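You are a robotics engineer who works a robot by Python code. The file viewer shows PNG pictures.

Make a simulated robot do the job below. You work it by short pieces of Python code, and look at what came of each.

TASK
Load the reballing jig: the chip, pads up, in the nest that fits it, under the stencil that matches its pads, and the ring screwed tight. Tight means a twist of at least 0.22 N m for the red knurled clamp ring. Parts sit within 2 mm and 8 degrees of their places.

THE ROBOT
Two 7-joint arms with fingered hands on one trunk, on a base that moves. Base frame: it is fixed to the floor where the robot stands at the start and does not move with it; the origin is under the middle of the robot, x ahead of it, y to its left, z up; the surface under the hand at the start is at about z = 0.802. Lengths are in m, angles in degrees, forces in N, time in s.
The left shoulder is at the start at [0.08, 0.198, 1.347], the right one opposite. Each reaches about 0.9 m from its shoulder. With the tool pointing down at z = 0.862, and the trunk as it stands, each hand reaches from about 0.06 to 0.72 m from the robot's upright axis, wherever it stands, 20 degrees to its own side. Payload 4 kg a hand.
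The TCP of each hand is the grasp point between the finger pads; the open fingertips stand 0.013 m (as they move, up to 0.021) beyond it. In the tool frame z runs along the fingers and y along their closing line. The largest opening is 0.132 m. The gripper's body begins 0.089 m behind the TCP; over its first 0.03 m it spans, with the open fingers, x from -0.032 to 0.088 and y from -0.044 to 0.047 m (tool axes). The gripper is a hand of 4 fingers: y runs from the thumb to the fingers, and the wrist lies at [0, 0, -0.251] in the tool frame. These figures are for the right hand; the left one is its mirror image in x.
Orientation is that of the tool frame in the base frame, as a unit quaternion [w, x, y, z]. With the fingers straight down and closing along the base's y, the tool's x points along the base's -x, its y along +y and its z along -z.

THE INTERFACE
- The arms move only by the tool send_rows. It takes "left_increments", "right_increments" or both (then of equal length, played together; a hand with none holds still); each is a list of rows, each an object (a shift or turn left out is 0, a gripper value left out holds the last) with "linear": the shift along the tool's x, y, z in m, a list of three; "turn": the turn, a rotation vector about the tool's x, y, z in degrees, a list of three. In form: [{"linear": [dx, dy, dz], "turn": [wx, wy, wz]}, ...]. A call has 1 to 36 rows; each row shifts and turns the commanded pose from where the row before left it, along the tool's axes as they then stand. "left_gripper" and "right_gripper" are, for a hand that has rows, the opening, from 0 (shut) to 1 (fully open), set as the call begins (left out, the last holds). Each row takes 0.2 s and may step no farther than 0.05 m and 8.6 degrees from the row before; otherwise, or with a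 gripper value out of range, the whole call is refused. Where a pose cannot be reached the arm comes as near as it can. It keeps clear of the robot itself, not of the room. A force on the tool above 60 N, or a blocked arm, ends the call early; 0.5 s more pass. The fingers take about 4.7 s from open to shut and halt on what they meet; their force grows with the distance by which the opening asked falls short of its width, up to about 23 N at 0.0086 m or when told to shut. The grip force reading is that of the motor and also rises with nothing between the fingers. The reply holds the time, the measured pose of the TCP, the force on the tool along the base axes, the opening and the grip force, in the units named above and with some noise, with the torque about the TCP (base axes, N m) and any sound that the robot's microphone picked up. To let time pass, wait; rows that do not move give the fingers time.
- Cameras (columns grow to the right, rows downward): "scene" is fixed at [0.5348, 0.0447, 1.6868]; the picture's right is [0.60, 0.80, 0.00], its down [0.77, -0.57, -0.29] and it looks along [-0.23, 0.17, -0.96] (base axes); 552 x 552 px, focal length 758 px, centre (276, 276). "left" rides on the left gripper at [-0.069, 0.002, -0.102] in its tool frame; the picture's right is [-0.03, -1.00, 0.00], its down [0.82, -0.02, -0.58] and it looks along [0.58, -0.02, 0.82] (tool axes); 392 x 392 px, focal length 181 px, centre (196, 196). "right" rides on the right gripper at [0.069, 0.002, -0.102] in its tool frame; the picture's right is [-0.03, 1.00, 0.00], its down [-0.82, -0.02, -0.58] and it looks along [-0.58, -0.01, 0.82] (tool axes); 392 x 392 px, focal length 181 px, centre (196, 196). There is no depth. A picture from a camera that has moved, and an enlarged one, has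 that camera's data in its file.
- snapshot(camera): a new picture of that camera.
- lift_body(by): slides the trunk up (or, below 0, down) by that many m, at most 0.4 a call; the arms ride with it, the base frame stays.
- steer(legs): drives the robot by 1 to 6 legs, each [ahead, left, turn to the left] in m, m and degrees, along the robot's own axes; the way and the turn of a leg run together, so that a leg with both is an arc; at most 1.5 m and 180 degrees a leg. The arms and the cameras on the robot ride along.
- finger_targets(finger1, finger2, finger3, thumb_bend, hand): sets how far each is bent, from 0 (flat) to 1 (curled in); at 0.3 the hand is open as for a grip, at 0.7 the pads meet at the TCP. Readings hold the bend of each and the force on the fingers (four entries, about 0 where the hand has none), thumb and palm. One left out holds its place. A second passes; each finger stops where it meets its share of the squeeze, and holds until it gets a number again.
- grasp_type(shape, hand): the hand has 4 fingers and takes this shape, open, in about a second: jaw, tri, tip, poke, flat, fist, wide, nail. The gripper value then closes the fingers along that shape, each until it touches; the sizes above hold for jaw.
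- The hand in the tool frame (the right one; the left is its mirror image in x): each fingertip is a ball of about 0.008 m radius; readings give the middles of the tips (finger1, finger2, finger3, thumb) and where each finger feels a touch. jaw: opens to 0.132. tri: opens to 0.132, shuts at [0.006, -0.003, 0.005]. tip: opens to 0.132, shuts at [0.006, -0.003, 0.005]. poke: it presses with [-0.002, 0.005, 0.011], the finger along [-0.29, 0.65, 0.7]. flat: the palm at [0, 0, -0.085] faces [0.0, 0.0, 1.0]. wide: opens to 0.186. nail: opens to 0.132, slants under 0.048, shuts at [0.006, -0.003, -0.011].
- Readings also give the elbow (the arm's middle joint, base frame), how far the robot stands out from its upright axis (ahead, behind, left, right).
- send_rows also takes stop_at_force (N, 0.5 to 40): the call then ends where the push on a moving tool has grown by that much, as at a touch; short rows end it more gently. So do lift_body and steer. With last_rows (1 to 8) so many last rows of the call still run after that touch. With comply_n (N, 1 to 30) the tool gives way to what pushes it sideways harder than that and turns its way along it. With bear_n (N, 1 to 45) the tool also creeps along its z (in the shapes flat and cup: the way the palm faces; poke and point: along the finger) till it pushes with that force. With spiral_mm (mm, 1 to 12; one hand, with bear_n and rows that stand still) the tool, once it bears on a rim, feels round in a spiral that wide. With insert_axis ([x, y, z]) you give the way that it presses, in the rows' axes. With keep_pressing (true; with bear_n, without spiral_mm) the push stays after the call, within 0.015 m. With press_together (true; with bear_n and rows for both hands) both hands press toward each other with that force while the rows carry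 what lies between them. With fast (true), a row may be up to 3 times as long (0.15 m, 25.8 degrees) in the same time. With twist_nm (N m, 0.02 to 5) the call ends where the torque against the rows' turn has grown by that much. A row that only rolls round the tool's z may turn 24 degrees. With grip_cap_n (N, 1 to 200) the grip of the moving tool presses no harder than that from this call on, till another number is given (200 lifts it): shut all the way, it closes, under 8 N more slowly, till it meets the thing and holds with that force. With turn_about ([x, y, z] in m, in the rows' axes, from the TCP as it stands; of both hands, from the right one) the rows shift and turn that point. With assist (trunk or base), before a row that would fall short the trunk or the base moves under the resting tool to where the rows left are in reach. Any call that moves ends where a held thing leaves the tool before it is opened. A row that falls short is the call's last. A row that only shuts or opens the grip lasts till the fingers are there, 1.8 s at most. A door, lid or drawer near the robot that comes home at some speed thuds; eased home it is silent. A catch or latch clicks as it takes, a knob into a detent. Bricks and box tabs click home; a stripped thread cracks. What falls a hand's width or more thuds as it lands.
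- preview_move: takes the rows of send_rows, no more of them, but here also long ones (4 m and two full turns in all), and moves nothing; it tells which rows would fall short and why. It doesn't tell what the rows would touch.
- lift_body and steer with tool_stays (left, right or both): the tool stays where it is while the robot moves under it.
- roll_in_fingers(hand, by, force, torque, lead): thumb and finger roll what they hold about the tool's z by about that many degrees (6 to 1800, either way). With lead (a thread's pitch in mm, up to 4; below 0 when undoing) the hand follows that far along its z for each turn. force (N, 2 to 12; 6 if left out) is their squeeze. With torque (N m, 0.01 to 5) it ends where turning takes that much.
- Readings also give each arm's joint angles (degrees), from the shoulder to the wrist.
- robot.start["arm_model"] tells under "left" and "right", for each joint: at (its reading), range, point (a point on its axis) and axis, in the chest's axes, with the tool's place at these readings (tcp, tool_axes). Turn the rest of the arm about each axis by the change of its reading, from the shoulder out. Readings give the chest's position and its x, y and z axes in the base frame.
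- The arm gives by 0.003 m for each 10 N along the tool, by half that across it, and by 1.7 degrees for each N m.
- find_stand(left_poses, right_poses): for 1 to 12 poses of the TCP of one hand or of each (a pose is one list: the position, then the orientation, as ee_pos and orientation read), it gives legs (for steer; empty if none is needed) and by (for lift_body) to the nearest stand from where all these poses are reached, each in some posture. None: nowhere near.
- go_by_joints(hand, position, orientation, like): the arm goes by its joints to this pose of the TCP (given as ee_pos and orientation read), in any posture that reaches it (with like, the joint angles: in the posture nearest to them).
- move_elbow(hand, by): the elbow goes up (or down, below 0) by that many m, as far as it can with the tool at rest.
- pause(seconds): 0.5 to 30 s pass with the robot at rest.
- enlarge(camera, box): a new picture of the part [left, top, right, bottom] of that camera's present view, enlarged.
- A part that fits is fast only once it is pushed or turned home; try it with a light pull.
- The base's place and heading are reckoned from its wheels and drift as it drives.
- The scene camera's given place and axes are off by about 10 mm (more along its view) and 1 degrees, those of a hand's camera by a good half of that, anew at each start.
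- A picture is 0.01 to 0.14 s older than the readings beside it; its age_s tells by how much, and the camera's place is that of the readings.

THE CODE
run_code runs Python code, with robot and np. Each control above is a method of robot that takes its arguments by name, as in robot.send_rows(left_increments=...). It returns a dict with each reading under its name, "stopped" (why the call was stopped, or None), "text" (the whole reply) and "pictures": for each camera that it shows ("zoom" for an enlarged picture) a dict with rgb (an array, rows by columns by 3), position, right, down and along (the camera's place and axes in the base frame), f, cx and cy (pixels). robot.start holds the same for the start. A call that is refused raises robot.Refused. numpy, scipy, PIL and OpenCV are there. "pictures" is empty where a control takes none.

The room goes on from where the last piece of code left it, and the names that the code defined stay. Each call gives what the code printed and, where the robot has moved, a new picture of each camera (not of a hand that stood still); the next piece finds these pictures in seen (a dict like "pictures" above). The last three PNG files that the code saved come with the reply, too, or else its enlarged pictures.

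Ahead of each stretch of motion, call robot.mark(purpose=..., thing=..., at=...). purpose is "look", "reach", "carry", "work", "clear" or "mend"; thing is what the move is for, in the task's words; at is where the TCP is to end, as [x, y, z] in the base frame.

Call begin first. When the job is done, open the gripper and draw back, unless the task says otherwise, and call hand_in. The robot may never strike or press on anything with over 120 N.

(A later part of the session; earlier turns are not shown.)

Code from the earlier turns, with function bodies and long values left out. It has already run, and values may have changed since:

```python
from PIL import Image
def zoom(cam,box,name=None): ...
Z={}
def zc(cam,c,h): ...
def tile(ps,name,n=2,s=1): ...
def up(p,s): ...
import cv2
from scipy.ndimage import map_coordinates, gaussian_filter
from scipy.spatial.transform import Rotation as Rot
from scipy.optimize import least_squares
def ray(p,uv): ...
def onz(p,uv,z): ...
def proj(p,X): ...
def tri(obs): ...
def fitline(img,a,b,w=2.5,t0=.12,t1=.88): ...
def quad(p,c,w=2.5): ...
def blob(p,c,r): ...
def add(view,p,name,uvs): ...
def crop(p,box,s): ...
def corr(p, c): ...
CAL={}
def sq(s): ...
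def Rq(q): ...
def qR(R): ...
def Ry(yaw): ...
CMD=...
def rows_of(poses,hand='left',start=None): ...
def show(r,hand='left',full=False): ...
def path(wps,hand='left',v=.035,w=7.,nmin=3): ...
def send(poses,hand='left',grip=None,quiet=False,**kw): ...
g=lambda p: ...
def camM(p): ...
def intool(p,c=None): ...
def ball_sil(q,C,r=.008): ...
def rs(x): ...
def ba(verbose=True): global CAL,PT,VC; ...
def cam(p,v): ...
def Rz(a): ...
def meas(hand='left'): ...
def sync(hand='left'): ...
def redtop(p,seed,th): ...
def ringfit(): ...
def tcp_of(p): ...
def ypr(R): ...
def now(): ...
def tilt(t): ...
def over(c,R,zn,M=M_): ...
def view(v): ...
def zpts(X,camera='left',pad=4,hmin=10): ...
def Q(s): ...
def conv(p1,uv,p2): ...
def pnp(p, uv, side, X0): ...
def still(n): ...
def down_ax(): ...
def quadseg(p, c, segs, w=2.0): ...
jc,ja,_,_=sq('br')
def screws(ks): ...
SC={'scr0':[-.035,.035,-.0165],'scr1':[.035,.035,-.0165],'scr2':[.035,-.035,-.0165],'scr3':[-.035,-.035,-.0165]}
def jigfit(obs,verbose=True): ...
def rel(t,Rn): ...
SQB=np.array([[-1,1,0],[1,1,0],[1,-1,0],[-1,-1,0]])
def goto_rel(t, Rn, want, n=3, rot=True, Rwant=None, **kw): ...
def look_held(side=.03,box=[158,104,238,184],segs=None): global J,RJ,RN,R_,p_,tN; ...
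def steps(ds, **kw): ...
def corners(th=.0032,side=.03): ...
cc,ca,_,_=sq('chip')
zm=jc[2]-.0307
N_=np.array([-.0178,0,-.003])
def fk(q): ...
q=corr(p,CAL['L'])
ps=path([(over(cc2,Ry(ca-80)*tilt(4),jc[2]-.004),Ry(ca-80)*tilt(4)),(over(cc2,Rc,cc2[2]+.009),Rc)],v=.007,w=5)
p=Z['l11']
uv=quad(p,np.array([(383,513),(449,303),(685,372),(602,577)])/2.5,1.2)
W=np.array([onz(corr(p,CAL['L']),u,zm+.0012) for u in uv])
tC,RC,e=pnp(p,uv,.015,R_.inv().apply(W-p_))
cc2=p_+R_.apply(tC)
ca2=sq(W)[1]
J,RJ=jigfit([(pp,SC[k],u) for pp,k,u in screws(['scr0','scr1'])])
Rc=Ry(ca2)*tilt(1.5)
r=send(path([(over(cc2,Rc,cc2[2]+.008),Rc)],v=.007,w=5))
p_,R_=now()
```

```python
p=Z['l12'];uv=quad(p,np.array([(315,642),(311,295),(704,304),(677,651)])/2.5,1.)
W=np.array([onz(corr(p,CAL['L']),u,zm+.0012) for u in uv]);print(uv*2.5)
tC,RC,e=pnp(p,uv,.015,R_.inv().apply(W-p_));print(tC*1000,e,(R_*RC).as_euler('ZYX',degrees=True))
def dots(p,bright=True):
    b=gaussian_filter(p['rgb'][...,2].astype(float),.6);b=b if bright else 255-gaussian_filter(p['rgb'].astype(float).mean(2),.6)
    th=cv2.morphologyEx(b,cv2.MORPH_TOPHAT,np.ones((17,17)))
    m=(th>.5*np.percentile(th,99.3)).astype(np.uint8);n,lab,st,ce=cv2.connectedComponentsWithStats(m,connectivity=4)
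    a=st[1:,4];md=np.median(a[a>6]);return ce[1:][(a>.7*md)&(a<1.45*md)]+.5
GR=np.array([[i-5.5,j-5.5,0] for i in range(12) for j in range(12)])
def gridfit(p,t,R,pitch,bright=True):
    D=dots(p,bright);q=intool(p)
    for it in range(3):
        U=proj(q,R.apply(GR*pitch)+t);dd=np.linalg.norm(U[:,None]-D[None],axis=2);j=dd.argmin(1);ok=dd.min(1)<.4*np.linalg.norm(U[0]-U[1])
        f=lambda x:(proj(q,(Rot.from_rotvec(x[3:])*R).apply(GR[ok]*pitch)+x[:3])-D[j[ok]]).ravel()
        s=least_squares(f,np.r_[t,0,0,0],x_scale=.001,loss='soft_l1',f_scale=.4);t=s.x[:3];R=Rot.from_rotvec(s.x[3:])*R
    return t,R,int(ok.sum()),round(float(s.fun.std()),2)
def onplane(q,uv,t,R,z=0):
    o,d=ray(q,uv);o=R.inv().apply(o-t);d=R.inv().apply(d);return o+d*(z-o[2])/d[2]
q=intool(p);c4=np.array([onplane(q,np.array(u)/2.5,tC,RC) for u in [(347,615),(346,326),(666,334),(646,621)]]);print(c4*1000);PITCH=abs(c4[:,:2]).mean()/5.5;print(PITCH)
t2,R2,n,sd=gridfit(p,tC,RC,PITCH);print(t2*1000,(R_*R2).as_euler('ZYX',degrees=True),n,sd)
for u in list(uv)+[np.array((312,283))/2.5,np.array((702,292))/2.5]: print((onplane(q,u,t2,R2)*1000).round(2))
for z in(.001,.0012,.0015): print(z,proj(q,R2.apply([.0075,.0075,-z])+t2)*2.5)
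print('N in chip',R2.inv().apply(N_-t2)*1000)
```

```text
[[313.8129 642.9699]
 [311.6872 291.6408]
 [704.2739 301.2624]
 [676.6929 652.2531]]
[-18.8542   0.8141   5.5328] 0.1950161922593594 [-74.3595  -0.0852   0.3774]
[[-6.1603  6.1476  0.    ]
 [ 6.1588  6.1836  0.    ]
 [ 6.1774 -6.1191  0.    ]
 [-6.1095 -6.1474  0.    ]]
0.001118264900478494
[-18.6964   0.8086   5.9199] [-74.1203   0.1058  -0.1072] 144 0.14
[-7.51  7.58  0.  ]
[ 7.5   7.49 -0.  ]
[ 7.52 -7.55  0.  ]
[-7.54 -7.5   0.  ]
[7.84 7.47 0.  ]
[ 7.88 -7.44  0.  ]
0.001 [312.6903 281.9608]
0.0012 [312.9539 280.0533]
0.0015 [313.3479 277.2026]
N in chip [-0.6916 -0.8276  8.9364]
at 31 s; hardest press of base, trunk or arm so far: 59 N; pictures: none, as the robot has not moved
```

```python
tC,RC=t2,R2
CMD['left']=[p_.copy(),R_]
d=(R_*RC).apply([.0007,.0007,0])
r=send([(p_+d*min(1,(i+1)/2)+[0,0,-z],R_) for i,z in enumerate([.003,.006,.008,.0095,.011,.0125,.014,.0155])],stop_at_force=2.5)
if r['stopped'] and 'force on the tool' in r['stopped']:
    r=send(still(3),bear_n=3)
    r=send(still(8),grip=0,grip_cap_n=5,bear_n=3)
p_,R_=now();print(p_,ypr(R_))
Z['l13']=zoom('left',[170,133,222,185]);Image.fromarray(up(Z['l13'],2.5)).save('a.png')
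```

```text
t 33.3 stop stopped in row 7 (left hand): the force on the tool changed by as much as was asked; the commanded pose now lies on the row's line, as far along as the tool got 
 pos [0.3369, 0.2578, 0.7991] ypr [-74.06   1.31   0.02] cmd [0.3369 0.2578 0.7991] 
 F [1.1, -0.1, 1.9] T [-0.02, 0.0, -0.03] gap 0.0241 gf 0.0 ff [0.6, 0.0, 0.0, 0.0, 0.6, 0.0] 
 tips [[-0.0178, 0.0204, -0.0106], [0.0182, 0.0204, -0.0114], [0.0184, -0.0193, -0.011], [-0.0183, -0.0204, -0.0119]] 
 q [-2.5, -36.8, 59.9, 71.3, 37.5, -116.3, 57.3]
 > left_touch: [[-0.0227, 0.0166, -0.0024], -, -, [-0.0189, -0.0186, -0.0028]]
 > left joints allow a turn about the tool's z of: [240.0, -120.0]
 > hardest press of base, trunk or arm so far: 59 N
 > stops so far: 2
 > stopped in row 7 (left hand): the force on the tool changed by as much as was asked; the commanded pose now lies on the row's line, as far along as the tool got
t 34.2 stop None 
 pos [0.3366, 0.2567, 0.7992] ypr [-74.06   1.31   0.02] cmd [0.3366 0.2567 0.7992] 
 F [0.7, -0.6, 2.1] T [-0.07, 0.01, 0.02] gap 0.0242 gf 0.0 ff [1.1, 0.1, 0.1, 0.0, 1.3, 0.0] 
 tips [[-0.0178, 0.0204, -0.0106], [0.0182, 0.0204, -0.0114], [0.0184, -0.0193, -0.011], [-0.0183, -0.0204, -0.0119]] 
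 q [-2.5, -36.9, 59.9, 71.4, 37.5, -116.3, 57.2]
 > left_mean force: [0.47, -0.38, 2.82]
 > left_touch: [[-0.0238, 0.0161, -0.003], -, -, [-0.0198, -0.0175, -0.0037]]
 > right_mean force: [-0.13, 0.17, -0.09]
 > left joints allow a turn about the tool's z of: [230.0, -120.0]
 > hardest press of base, trunk or arm so far: 59 N
 > stops so far: 2
t 37.4 stop None 
 pos [0.3367, 0.2571, 0.7994] ypr [-74.06   1.31   0.02] cmd [0.3367 0.2571 0.7994] 
 F [-1.4, -1.9, 2.2] T [-0.02, -0.03, 0.0] gap 0.0046 gf 5.1 ff [6.8, 0.1, 0.0, 0.0, 7.5, 0.0] 
 tips [[-0.0183, 0.0121, -0.0102], [0.0173, 0.0059, -0.0125], [0.018, -0.0065, -0.0121], [-0.0183, -0.0131, -0.0102]] 
 q [-2.3, -36.9, 60.0, 71.3, 37.6, -116.3, 57.1]
 > left_mean force: [-0.82, 0.69, 2.95]
 > left_touch: [[-0.0191, 0.0069, -0.0031], -, -, [-0.0197, -0.008, -0.0025]]
 > right_mean force: [-0.14, 0.18, -0.17]
 > left joints allow a turn about the tool's z of: [240.0, -120.0]
 > hardest press of base, trunk or arm so far: 59 N
 > stops so far: 2
[0.3356 0.2578 0.8012] [-74.1    1.38   0.08]
at 37 s; hardest press of base, trunk or arm so far: 59 N; pictures: scene, left, a.png
```

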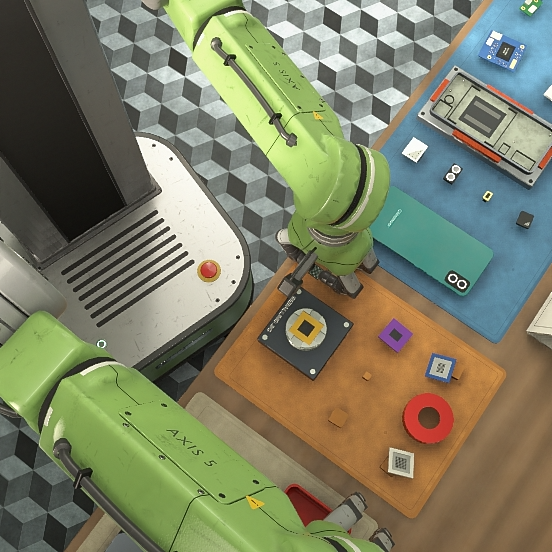

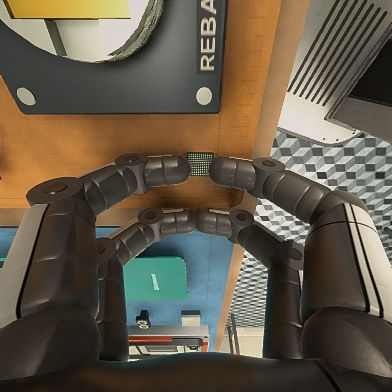

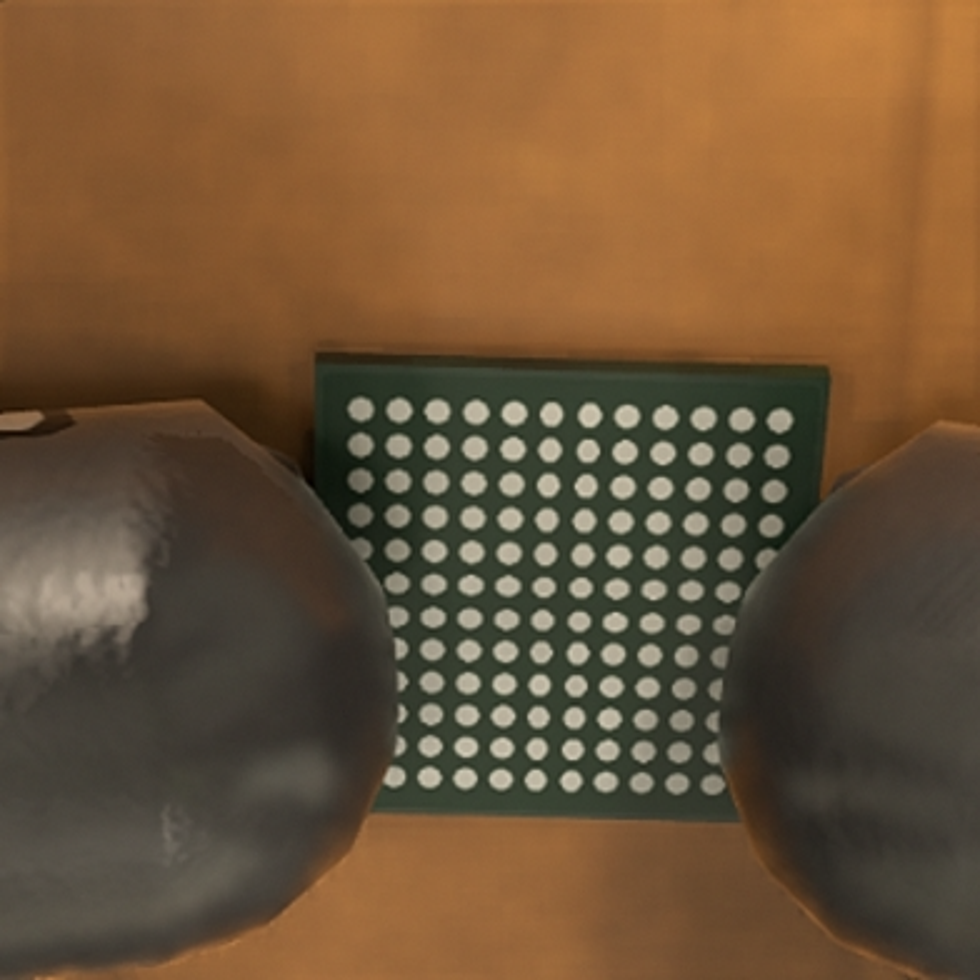

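```python
def chipfit(p,t,R):
    # index the pads from the front row, which is always in full view
    D=dots(p);q=intool(p);P=np.array([onplane(q,u,t,R) for u in D]);P=P[np.linalg.norm(P,axis=1)<.0125]
    a=P[(P[:,0]+P[:,1]).argmax()];b=P[(P[:,0]-P[:,1]).argmax()]
    yaw=np.degrees(np.arctan2(-(a-b)[0],(a-b)[1]));k=11*PITCH/np.linalg.norm(a-b)
    m=q['position']+(R.apply((a+b)/2)+t-q['position'])*k;R=R*Rz(yaw);t=m-R.apply([5.5*PITCH,0,0])
    return gridfit(p,t,R,PITCH)
tC,RC,n,sd=chipfit(Z['l13'],np.array([-.018,-.0005,-.0035]),RC);print(tC*1000,(R_*RC).as_euler('ZYX',degrees=True),n,sd)
POCK=np.array([.00008,-.00024,-.00103]);ja_n=-.19
Rp=Rz(1.5)*R_
T=J+RJ.apply(POCK+[0,0,.009])-Rp.apply(tC)
robot.mark(purpose='carry',thing='chip, pads up, into the yellow nest',at=[float(v) for v in T-[0,0,.008]])
CMD['left']=[p_.copy(),R_];p0=p_.copy()
r=send([(p0+[0,0,z],R_) for z in (.003,.008,.014)])
ff=r['left_finger forces']
if not r['stopped'] and ff[0]>2 and r['left_fingertips'][0][1]-r['left_fingertips'][3][1]>.021:
    top=T[2]+.004
    r=send(path([(np.r_[(p0*.93+T*.07)[:2],top-.008],R_),(np.r_[(p0*.55+T*.45)[:2],top],Rp),(T,Rp)],v=.01))
p_,R_=now();print(p_,ypr(R_))
Z['l14']=zoom('left',[156,110,236,190]);Image.fromarray(up(Z['l14'],2.5)).save('a.png')
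```

```text
[-17.2624  -0.9334  -3.1635] [-74.298    0.4095   0.0859] 119 0.16
t 38.2 stop None 
 pos [0.3367, 0.2587, 0.8143] ypr [-74.06   1.31   0.02] cmd [0.3356 0.2578 0.8152] 
 F [-0.1, -0.2, -0.3] T [-0.05, 0.0, 0.02] gap 0.0043 gf 5.0 ff [5.3, 0.0, 0.0, 0.0, 5.4, 0.0] 
 tips [[-0.0183, 0.0121, -0.0102], [0.0173, 0.0059, -0.0125], [0.018, -0.0065, -0.0121], [-0.018, -0.0139, -0.0102]] 
 q [-2.5, -38.2, 62.3, 72.0, 38.9, -119.0, 58.7]
 > left_touch: [[-0.0193, 0.0052, -0.0022], -, -, [-0.0187, -0.0092, -0.0032]]
 > left joints allow a turn about the tool's z of: [240.0, -120.0]
 > hardest press of base, trunk or arm so far: 59 N
 > stops so far: 2
t 40.9 stop None 
 pos [0.3894, 0.1992, 0.8364] ypr [-72.91   1.21   0.1 ] cmd [0.3883 0.1986 0.8384] 
 F [-0.2, 0.3, 0.2] T [0.02, -0.01, 0.01] gap 0.0043 gf 5.4 ff [5.3, 0.0, 0.0, 0.0, 5.3, 0.0] 
 tips [[-0.0183, 0.0121, -0.0102], [0.0173, 0.0059, -0.0125], [0.018, -0.0065, -0.0121], [-0.018, -0.0139, -0.0102]] 
 q [-11.4, -27.0, 65.3, 60.1, 41.1, -122.6, 70.9]
 > left_touch: [[-0.0192, 0.0063, -0.0031], -, -, [-0.0192, -0.009, -0.0028]]
 > left joints allow a turn about the tool's z of: [250.0, -110.0]
 > hardest press of base, trunk or arm so far: 59 N
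 > stops so far: 2
[0.3874 0.2006 0.8397] [-72.78   1.4    0.23]
at 41 s; hardest press of base, trunk or arm so far: 59 N; pictures: scene, left, a.png
```

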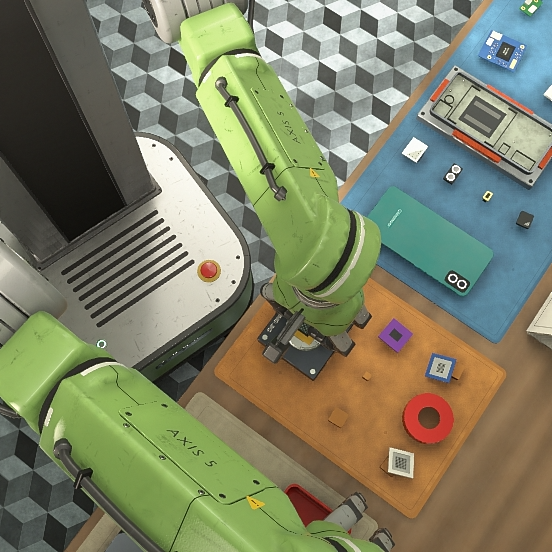

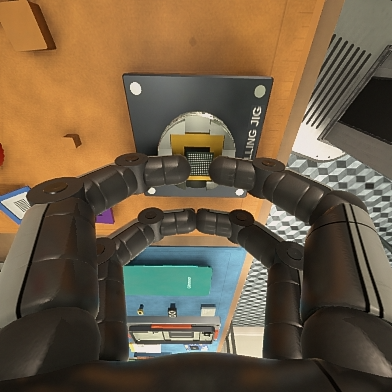

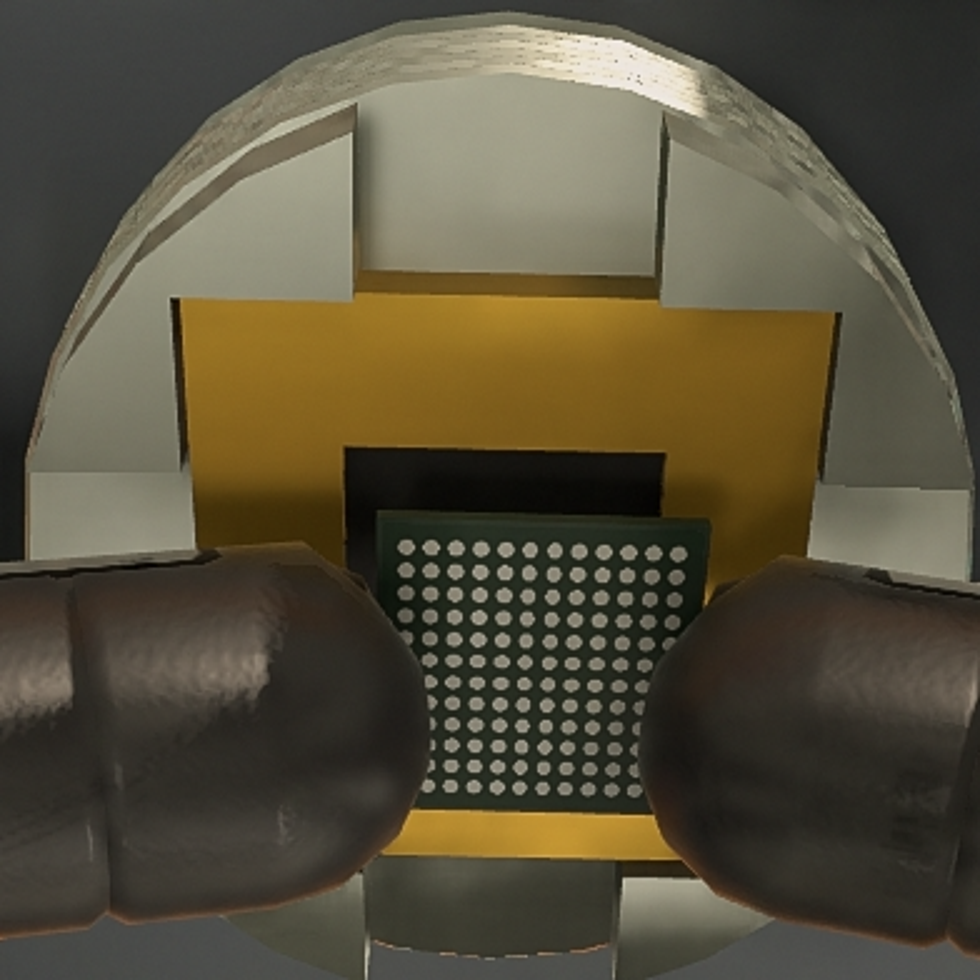

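```python
def look_chip():
    global p_,R_,tC,RC,J,RJ
    p_,R_=now()
    p=Z['lc']=zoom('left',[176,138,226,188]);tC,RC,n,sd=chipfit(p,tC,RC);print('chip',tC*1000,n,sd)
    J,RJ=jigfit([(pp,SC[k],u) for pp,k,u in screws(['scr2','scr3'])]);return rel(tC,RC)
d=look_chip()
q=corr(Z['l14'],CAL['L'])
for u,z in [((344,447),-.00103),((666,453),-.00103),((169,298),0),((843,313),0),((353,303),0),((660,308),0),((362,872),0),((623,878),0)]:
    print(u,(onplane(q,np.array(u)/2.5,J,RJ,z)*1000).round(2))
```

```text
chip [-17.2561  -0.9354  -3.0483] 119 0.16
jig [0.3933 0.1845 0.8355] [17.6327 -0.0001 -0.0013] res mm [ 0. -0. -0. -0.]
rel mm [-1.76 -0.23  6.83] ypr [-90.68   0.4    0.55]
(344, 447) [ 7.56 -7.98 -1.03]
(666, 453) [-7.81 -7.99 -1.03]
(169, 298) [ 15.28 -15.24   0.  ]
(843, 313) [-15.31 -15.17   0.  ]
(353, 303) [  6.95 -15.18   0.  ]
(660, 308) [ -6.98 -15.23   0.  ]
(362, 872) [ 7.01 15.26  0.  ]
(623, 878) [-7.   15.35  0.  ]
at 41 s; hardest press of base, trunk or arm so far: 59 N; pictures: 151_zoom.png, 153_zoom.png, 155_zoom.png
```

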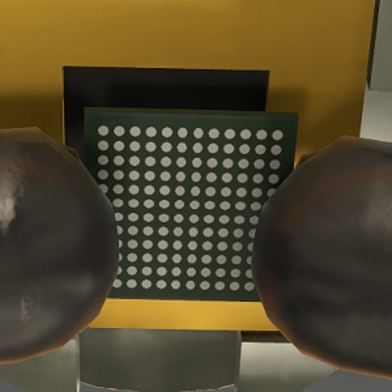

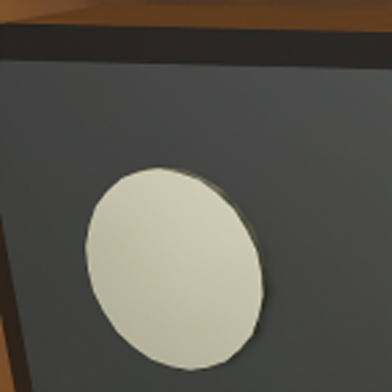

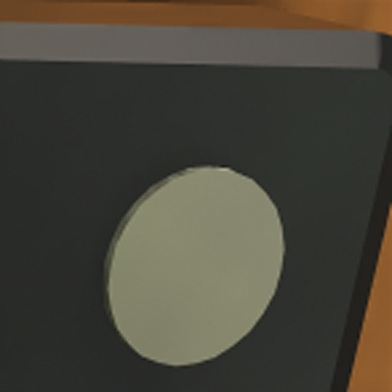

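```python
POCK=np.array([-.00012,-.00024,-.0011])
Rw=Rz(.6)*RJ.inv()*R_*RC
r=goto_rel(tC,RC,POCK+[0,0,.0026],4,Rwant=Rw)
d=look_chip()
def pockchk():
    p=Z['lc'];q=corr(p,CAL['L']);Image.fromarray(g({'rgb':up(p,2.5)})).save('a.png')
    print('pocket predicted',(proj(q,RJ.apply(SQB*.0077+POCK)+J)*2.5).round(1).tolist(),'off',((d-POCK)*1000).round(2))
pockchk()
```

```text
move [ 1.3934  0.441  -5.33  ]
t 42.0 stop None 
 pos [0.3908, 0.1987, 0.8303] ypr [-72.34   1.15   0.01] cmd [0.3888 0.201  0.8344] 
 F [0.3, -0.1, 2.8] T [-0.03, -0.01, -0.04] gap 0.0045 gf 4.8 ff [6.3, 0.1, 0.0, 0.0, 6.9, 0.0] 
 tips [[-0.0183, 0.0121, -0.0102], [0.0173, 0.0059, -0.0125], [0.018, -0.0065, -0.0121], [-0.0186, -0.0129, -0.0109]] 
 q [-11.2, -26.0, 64.1, 59.4, 40.3, -121.1, 70.3]
 > left_touch: [[-0.0187, 0.0066, -0.0027], -, -, [-0.0182, -0.0082, -0.0034]]
 > left joints allow a turn about the tool's z of: [250.0, -110.0]
 > hardest press of base, trunk or arm so far: 59 N
 > stops so far: 2
chip [-17.2508  -0.932   -3.0654] 119 0.16
jig [0.3942 0.1824 0.8336] [17.6285 -0.0002 -0.0005] res mm [ 0.  0. -0. -0.]
rel mm [ 0.32 -0.53 -0.01] ypr [-90.19   0.39   0.39]
pocket predicted [[717.9, 752.1], [221.0, 740.1], [220.4, 269.1], [763.0, 283.5]] off [ 0.44 -0.29  1.09]
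at 42 s; hardest press of base, trunk or arm so far: 59 N; pictures: scene, left, a.png
```

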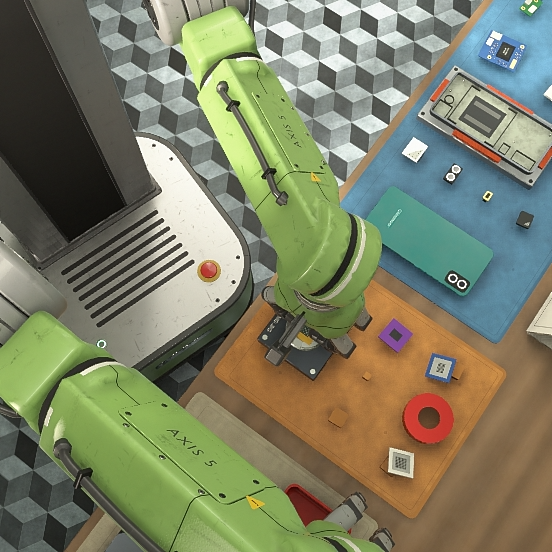

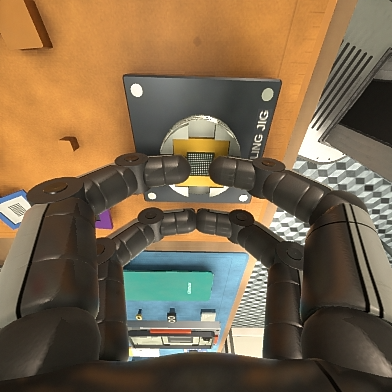

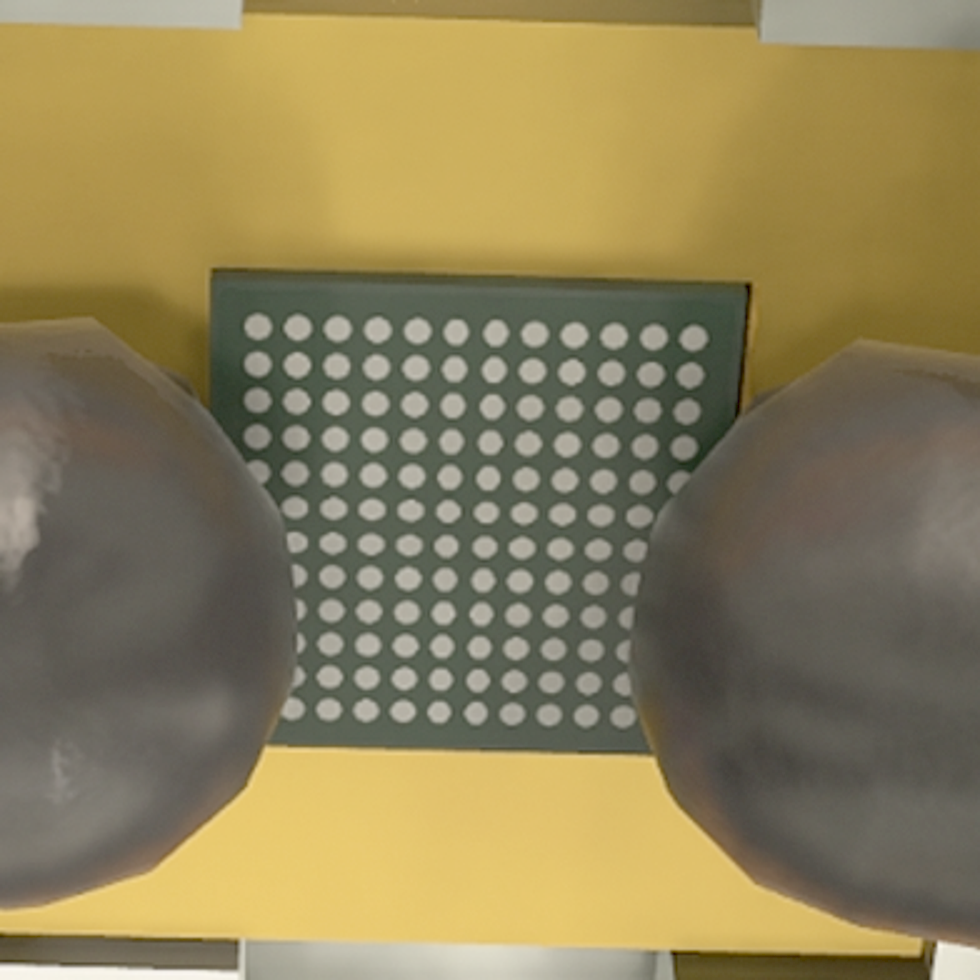

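```python
a=zc('left',(189,153),5);b=zc('left',(212,154),5)
tile([g(a),g(b)],'a.png',2,1.6)
for p in (a,b):
    print('chip top',(proj(intool(p),RC.apply(SQB[1:3]*.0075)+tC)*1.6).round(1).tolist(),'bottom',(proj(intool(p),RC.apply(SQB[1:3]*.0075-[0,0,.001])+tC)*1.6).round(1).tolist())
p=Z['lc'];q=corr(p,CAL['L'])
for u,z in [((751,283),-.0011),((245,14),-.0011),((755,24),-.0011),((245,939),-.0011),((670,952),-.0011),((921,957),-.0011),((241,29),0),((762,42),0)]:
    print(u,(onplane(q,np.array(u)/2.5,J,RJ,z)*1000).round(2))
```

```text
chip top [[256.9, 296.5], [953.2, 315.2]] bottom [[258.4, 278.0], [949.2, 296.5]]
chip top [[-331.9, 270.9], [364.4, 289.6]] bottom [[-330.4, 252.4], [360.4, 270.9]]
(751, 283) [-7.48 -7.95 -1.1 ]
(245, 14) [  6.9  -15.27  -1.1 ]
(755, 24) [ -6.93 -15.38  -1.1 ]
(245, 939) [ 6.81 14.83 -1.1 ]
(670, 952) [-6.9  14.95 -1.1 ]
(921, 957) [-15.02  14.92  -1.1 ]
(241, 29) [  6.97 -15.25   0.  ]
(762, 42) [ -7.03 -15.28   0.  ]
at 42 s; hardest press of base, trunk or arm so far: 59 N; pictures: a.png
```

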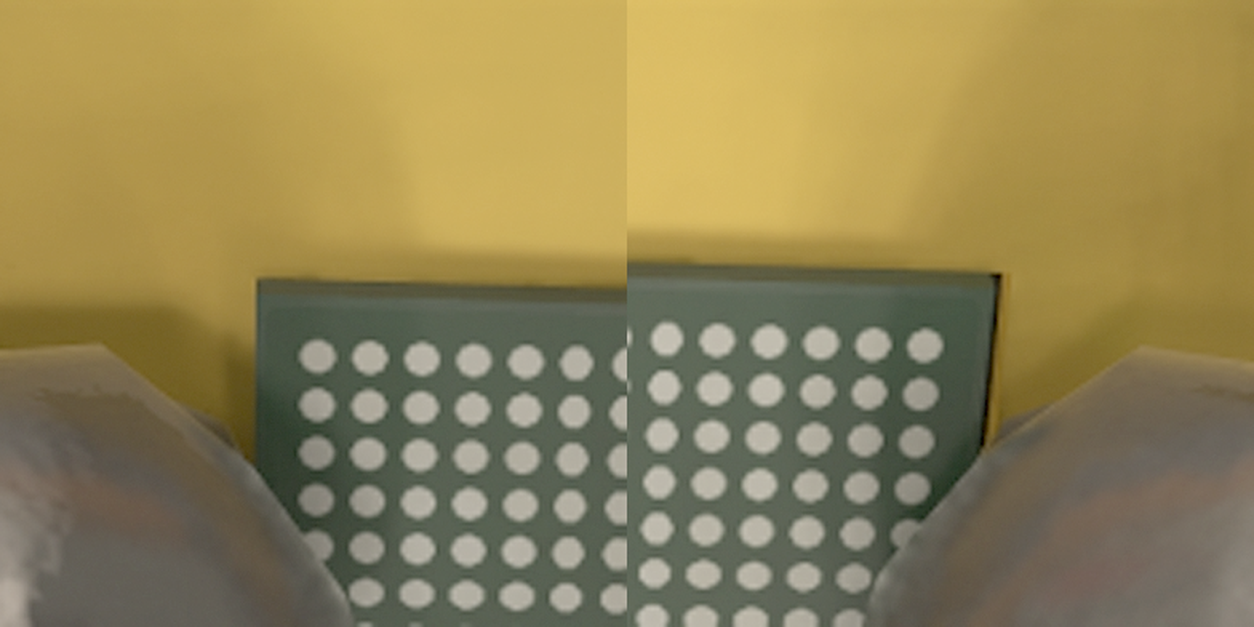

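```python
r=steps([[0,0,.0008],[-.00022,.00028,.001]])
d=look_chip()
def corner_zoom():
    a=zc('left',(189,153),5);b=zc('left',(212,154),5)
    tile([g(a),g(b)],'b.png',2,1.6)
    for p in (a,b): print('chip bottom',(proj(intool(p),RC.apply(SQB[1:3]*.0075-[0,0,.001])+tC)*1.6).round(1).tolist())
    return a,b
pockchk();a,b=corner_zoom()
```

```text
t 42.6 stop None 
 pos [0.391, 0.2004, 0.8319] ypr [-72.34   1.15   0.01] cmd [0.39  0.199 0.832] 
 F [-0.3, -0.3, -0.5] T [0.02, -0.01, 0.01] gap 0.0045 gf 5.1 ff [5.3, 0.0, 0.1, 0.0, 5.3, 0.1] 
 tips [[-0.0183, 0.0121, -0.0102], [0.0173, 0.0059, -0.0125], [0.018, -0.0065, -0.0121], [-0.0175, -0.0131, -0.0106]] 
 q [-11.1, -26.1, 64.4, 59.4, 40.5, -121.4, 70.5]
 > left_touch: [[-0.0183, 0.0068, -0.0033], -, -, [-0.0184, -0.0093, -0.0027]]
 > left joints allow a turn about the tool's z of: [250.0, -110.0]
 > hardest press of base, trunk or arm so far: 59 N
 > stops so far: 2
chip [-17.2465  -0.9347  -3.028 ] 119 0.17
jig [0.3927 0.1829 0.8332] [17.6059  0.0006  0.0003] res mm [-0.  0. -0. -0.]
rel mm [ 1.04 -0.43  1.55] ypr [-90.16   0.34   0.44]
pocket predicted [[737.5, 724.1], [246.2, 711.9], [248.3, 243.9], [784.2, 258.5]] off [ 1.16 -0.19  2.65]
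chip bottom [[258.6, 277.6], [949.1, 295.9]]
chip bottom [[-330.2, 252.0], [360.3, 270.3]]
at 43 s; hardest press of base, trunk or arm so far: 59 N; pictures: scene, a.png, b.png
```

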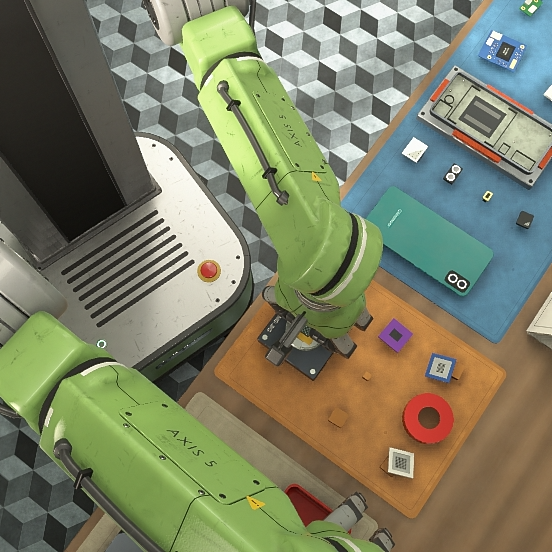

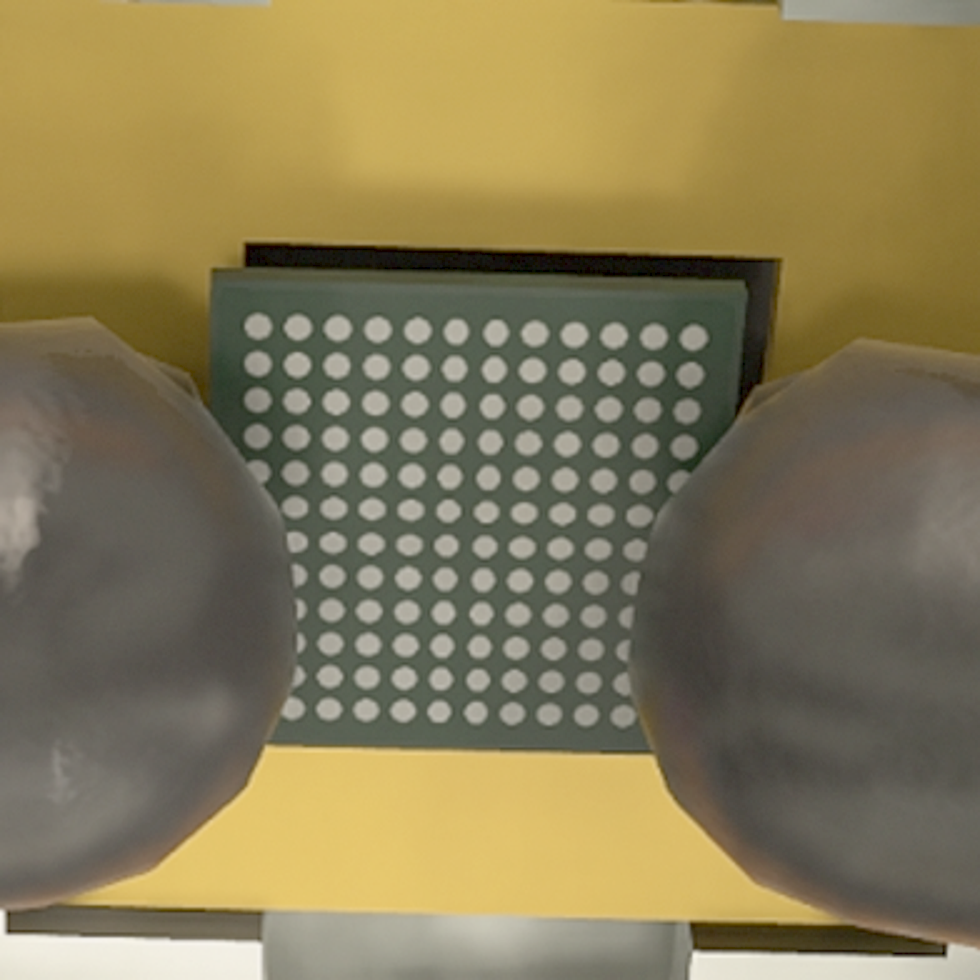

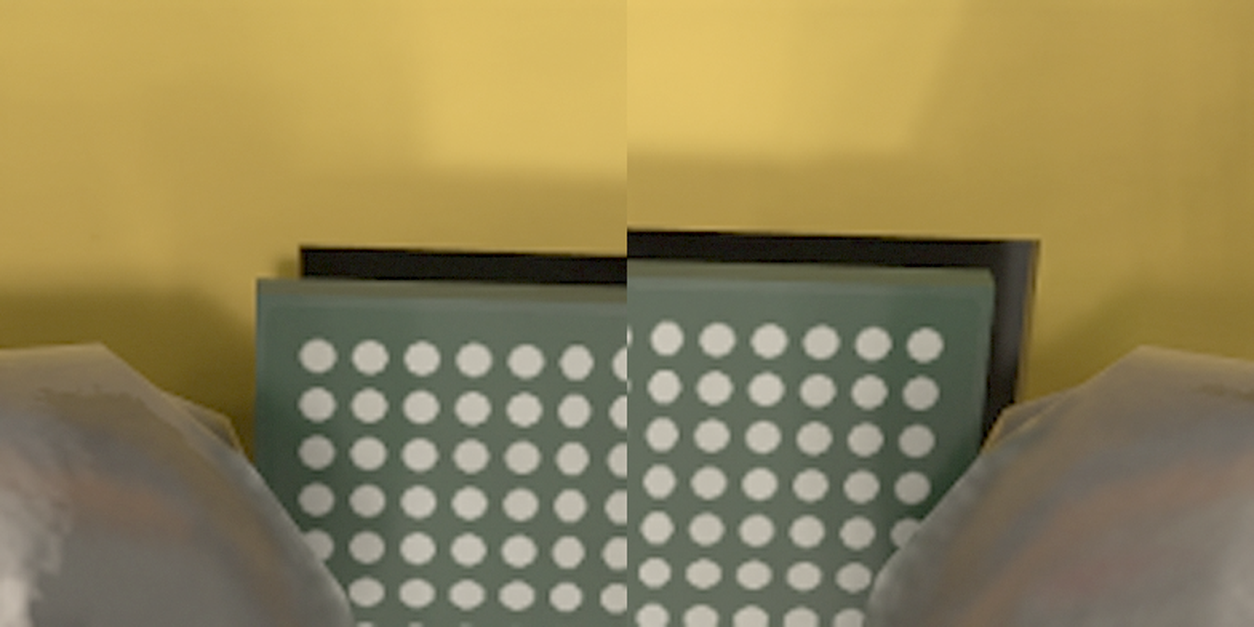

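```python
POCK=np.array([-.00004,-.00026,-.0011])
e=POCK-d
r=steps([[e[0]*.6,e[1]*.6,-.0002],[e[0],e[1],-.0005],[e[0],e[1],-.0007]])
d=look_chip();pockchk();a,b=corner_zoom()
```

```text
t 43.3 stop None 
 pos [0.3894, 0.1994, 0.8312] ypr [-72.34   1.31   0.04] cmd [0.3883 0.1994 0.8314] 
 F [0.6, -0.1, 0.0] T [0.02, 0.03, -0.02] gap 0.0045 gf 4.7 ff [5.3, 0.0, 0.0, 0.0, 5.3, 0.0] 
 tips [[-0.0183, 0.0121, -0.0102], [0.0173, 0.0059, -0.0125], [0.018, -0.0065, -0.0121], [-0.0175, -0.0131, -0.0106]] 
 q [-11.3, -26.3, 64.4, 59.5, 40.4, -121.3, 70.6]
 > left_touch: [[-0.0192, 0.0056, -0.003], -, -, [-0.0188, -0.0086, -0.0033]]
 > left joints allow a turn about the tool's z of: [250.0, -110.0]
 > hardest press of base, trunk or arm so far: 59 N
 > stops so far: 2
chip [-17.2502  -0.9349  -3.0356] 119 0.16
jig [0.3927 0.1835 0.8334] [17.5529  0.0007  0.0002] res mm [-0.  0. -0. -0.]
rel mm [-0.46 -0.65  0.94] ypr [-90.17   0.4    0.46]
pocket predicted [[687.9, 738.1], [194.7, 725.9], [191.9, 257.5], [730.2, 272.1]] off [-0.42 -0.39  2.04]
chip bottom [[258.6, 277.6], [949.1, 295.9]]
chip bottom [[-330.2, 252.0], [360.3, 270.3]]
at 43 s; hardest press of base, trunk or arm so far: 59 N; pictures: scene, a.png, b.png
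```

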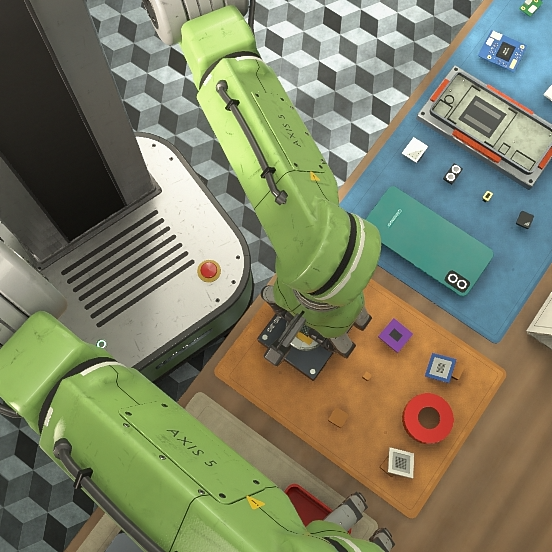

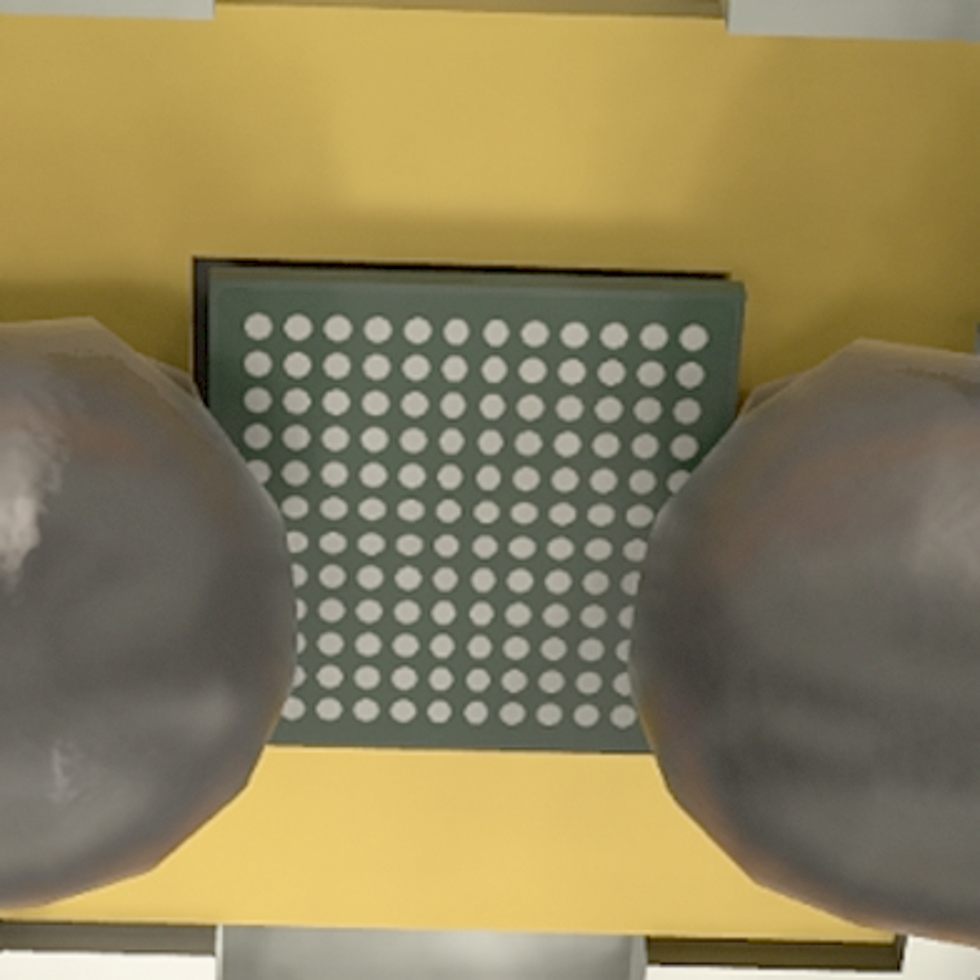

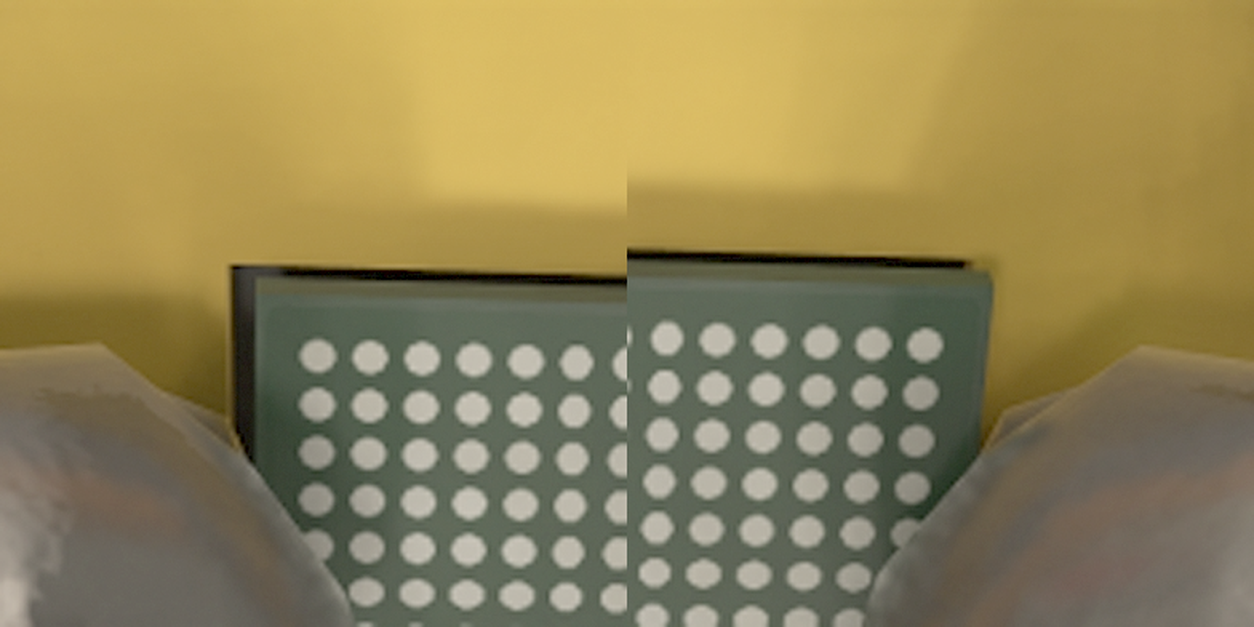

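```python
e=POCK-d
r=steps([[e[0]*.8,e[1],-.0003],[e[0]*.8,e[1],-.0005]])
d=look_chip();pockchk();a,b=corner_zoom()
```

```text
t 43.8 stop None 
 pos [0.3895, 0.1994, 0.8311] ypr [-72.34   1.31   0.04] cmd [0.3883 0.2    0.8313] 
 F [0.3, -1.0, 0.5] T [-0.01, 0.0, 0.02] gap 0.0045 gf 5.1 ff [5.3, 0.0, 0.1, 0.0, 5.3, 0.0] 
 tips [[-0.0183, 0.0121, -0.0102], [0.0173, 0.0059, -0.0125], [0.018, -0.0065, -0.0121], [-0.0175, -0.0131, -0.0106]] 
 q [-11.3, -26.3, 64.4, 59.5, 40.4, -121.3, 70.6]
 > left_touch: [[-0.0191, 0.0058, -0.0027], -, -, [-0.0196, -0.0095, -0.003]]
 > left joints allow a turn about the tool's z of: [250.0, -110.0]
 > hardest press of base, trunk or arm so far: 59 N
 > stops so far: 2
chip [-17.2535  -0.935   -3.0423] 119 0.16
jig [0.3928 0.1834 0.8334] [17.553   0.0007  0.0003] res mm [-0.  0. -0. -0.]
rel mm [-0.41 -0.64  0.91] ypr [-90.17   0.38   0.44]
pocket predicted [[689.5, 738.4], [196.1, 726.2], [193.5, 257.7], [731.9, 272.2]] off [-0.37 -0.38  2.01]
chip bottom [[258.6, 277.6], [949.2, 295.9]]
chip bottom [[-330.2, 252.0], [360.4, 270.3]]
at 44 s; hardest press of base, trunk or arm so far: 59 N; pictures: scene, a.png, b.png
```

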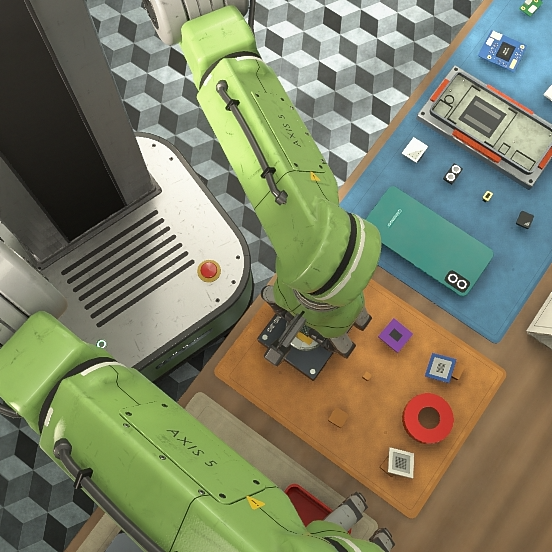

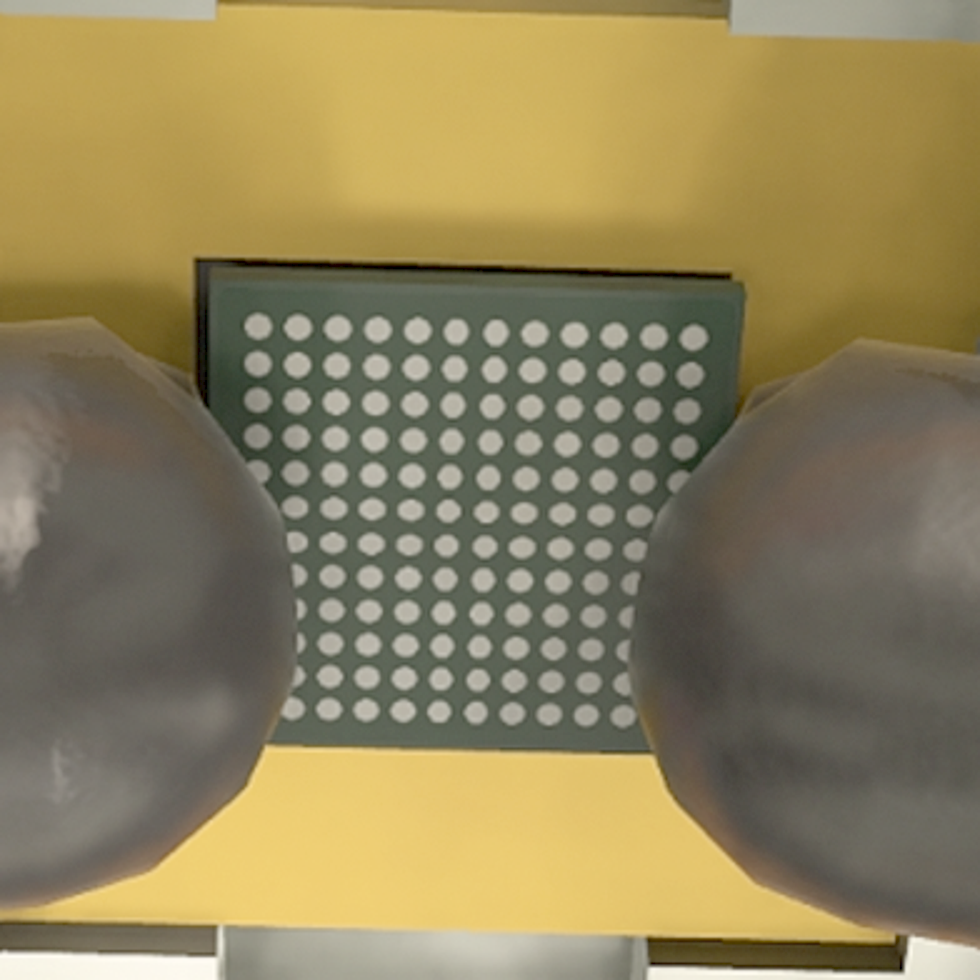

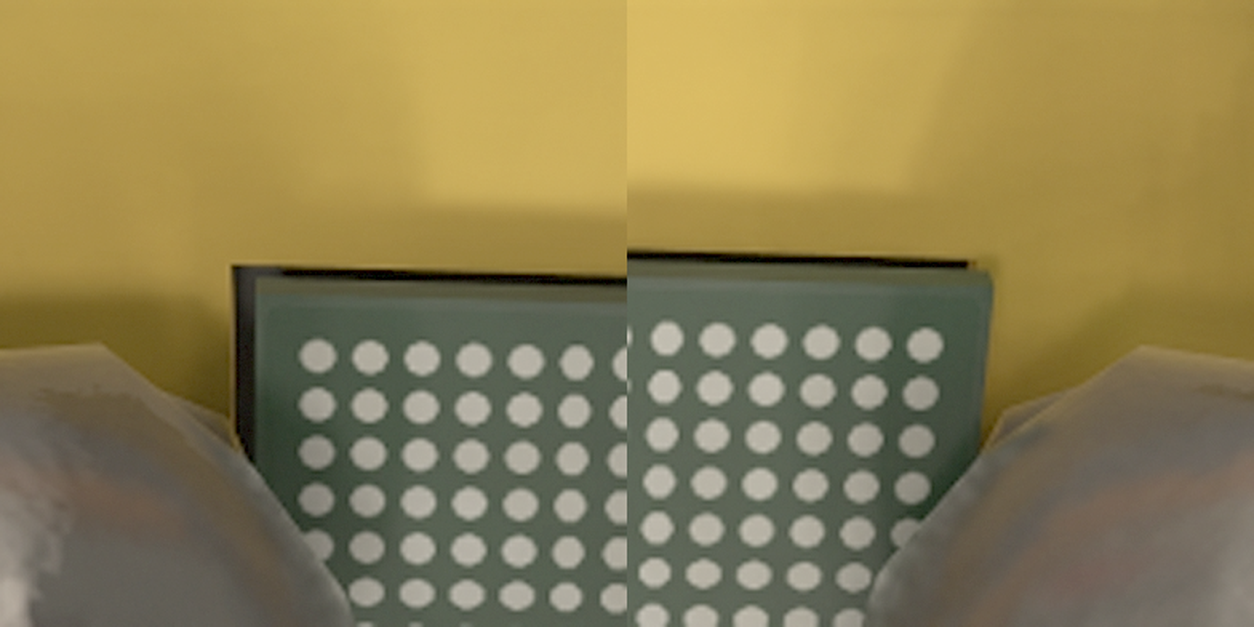

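```python
r=steps([[.0001,.0004,-.0003]]*3)
d=look_chip();pockchk();a,b=corner_zoom()
```

```text
t 44.5 stop None 
 pos [0.3903, 0.2004, 0.8312] ypr [-72.02   1.24  -0.05] cmd [0.3882 0.1999 0.8314] 
 F [0.6, 0.2, -1.2] T [0.01, 0.03, -0.02] gap 0.0045 gf 4.9 ff [5.2, 0.1, 0.1, 0.0, 5.3, 0.0] 
 tips [[-0.0183, 0.0121, -0.0102], [0.0173, 0.0059, -0.0125], [0.018, -0.0065, -0.0121], [-0.0175, -0.0131, -0.0106]] 
 q [-11.0, -26.3, 64.4, 59.4, 40.5, -121.3, 70.7]
 > left_mean force: [-0.49, 0.29, -0.04]
 > left_touch: [[-0.0187, 0.0066, -0.0022], -, -, [-0.0186, -0.0087, -0.0033]]
 > right_mean force: [0.16, 0.45, 0.07]
 > left joints allow a turn about the tool's z of: [250.0, -110.0]
 > hardest press of base, trunk or arm so far: 59 N
 > stops so far: 2
chip [-17.2464  -0.9352  -3.0282] 119 0.17
jig [0.3928 0.184  0.8321] [17.5482  0.0004  0.0016] res mm [-0.  0.  0. -0.]
rel mm [0.51 1.05 0.47] ypr [-89.65   0.4    0.29]
pocket predicted [[722.4, 700.5], [223.3, 684.8], [228.1, 206.0], [773.3, 225.0]] off [0.55 1.31 1.57]
chip bottom [[258.6, 277.6], [949.1, 295.9]]
chip bottom [[-330.2, 252.0], [360.3, 270.3]]
at 45 s; hardest press of base, trunk or arm so far: 59 N; pictures: scene, a.png, b.png
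```

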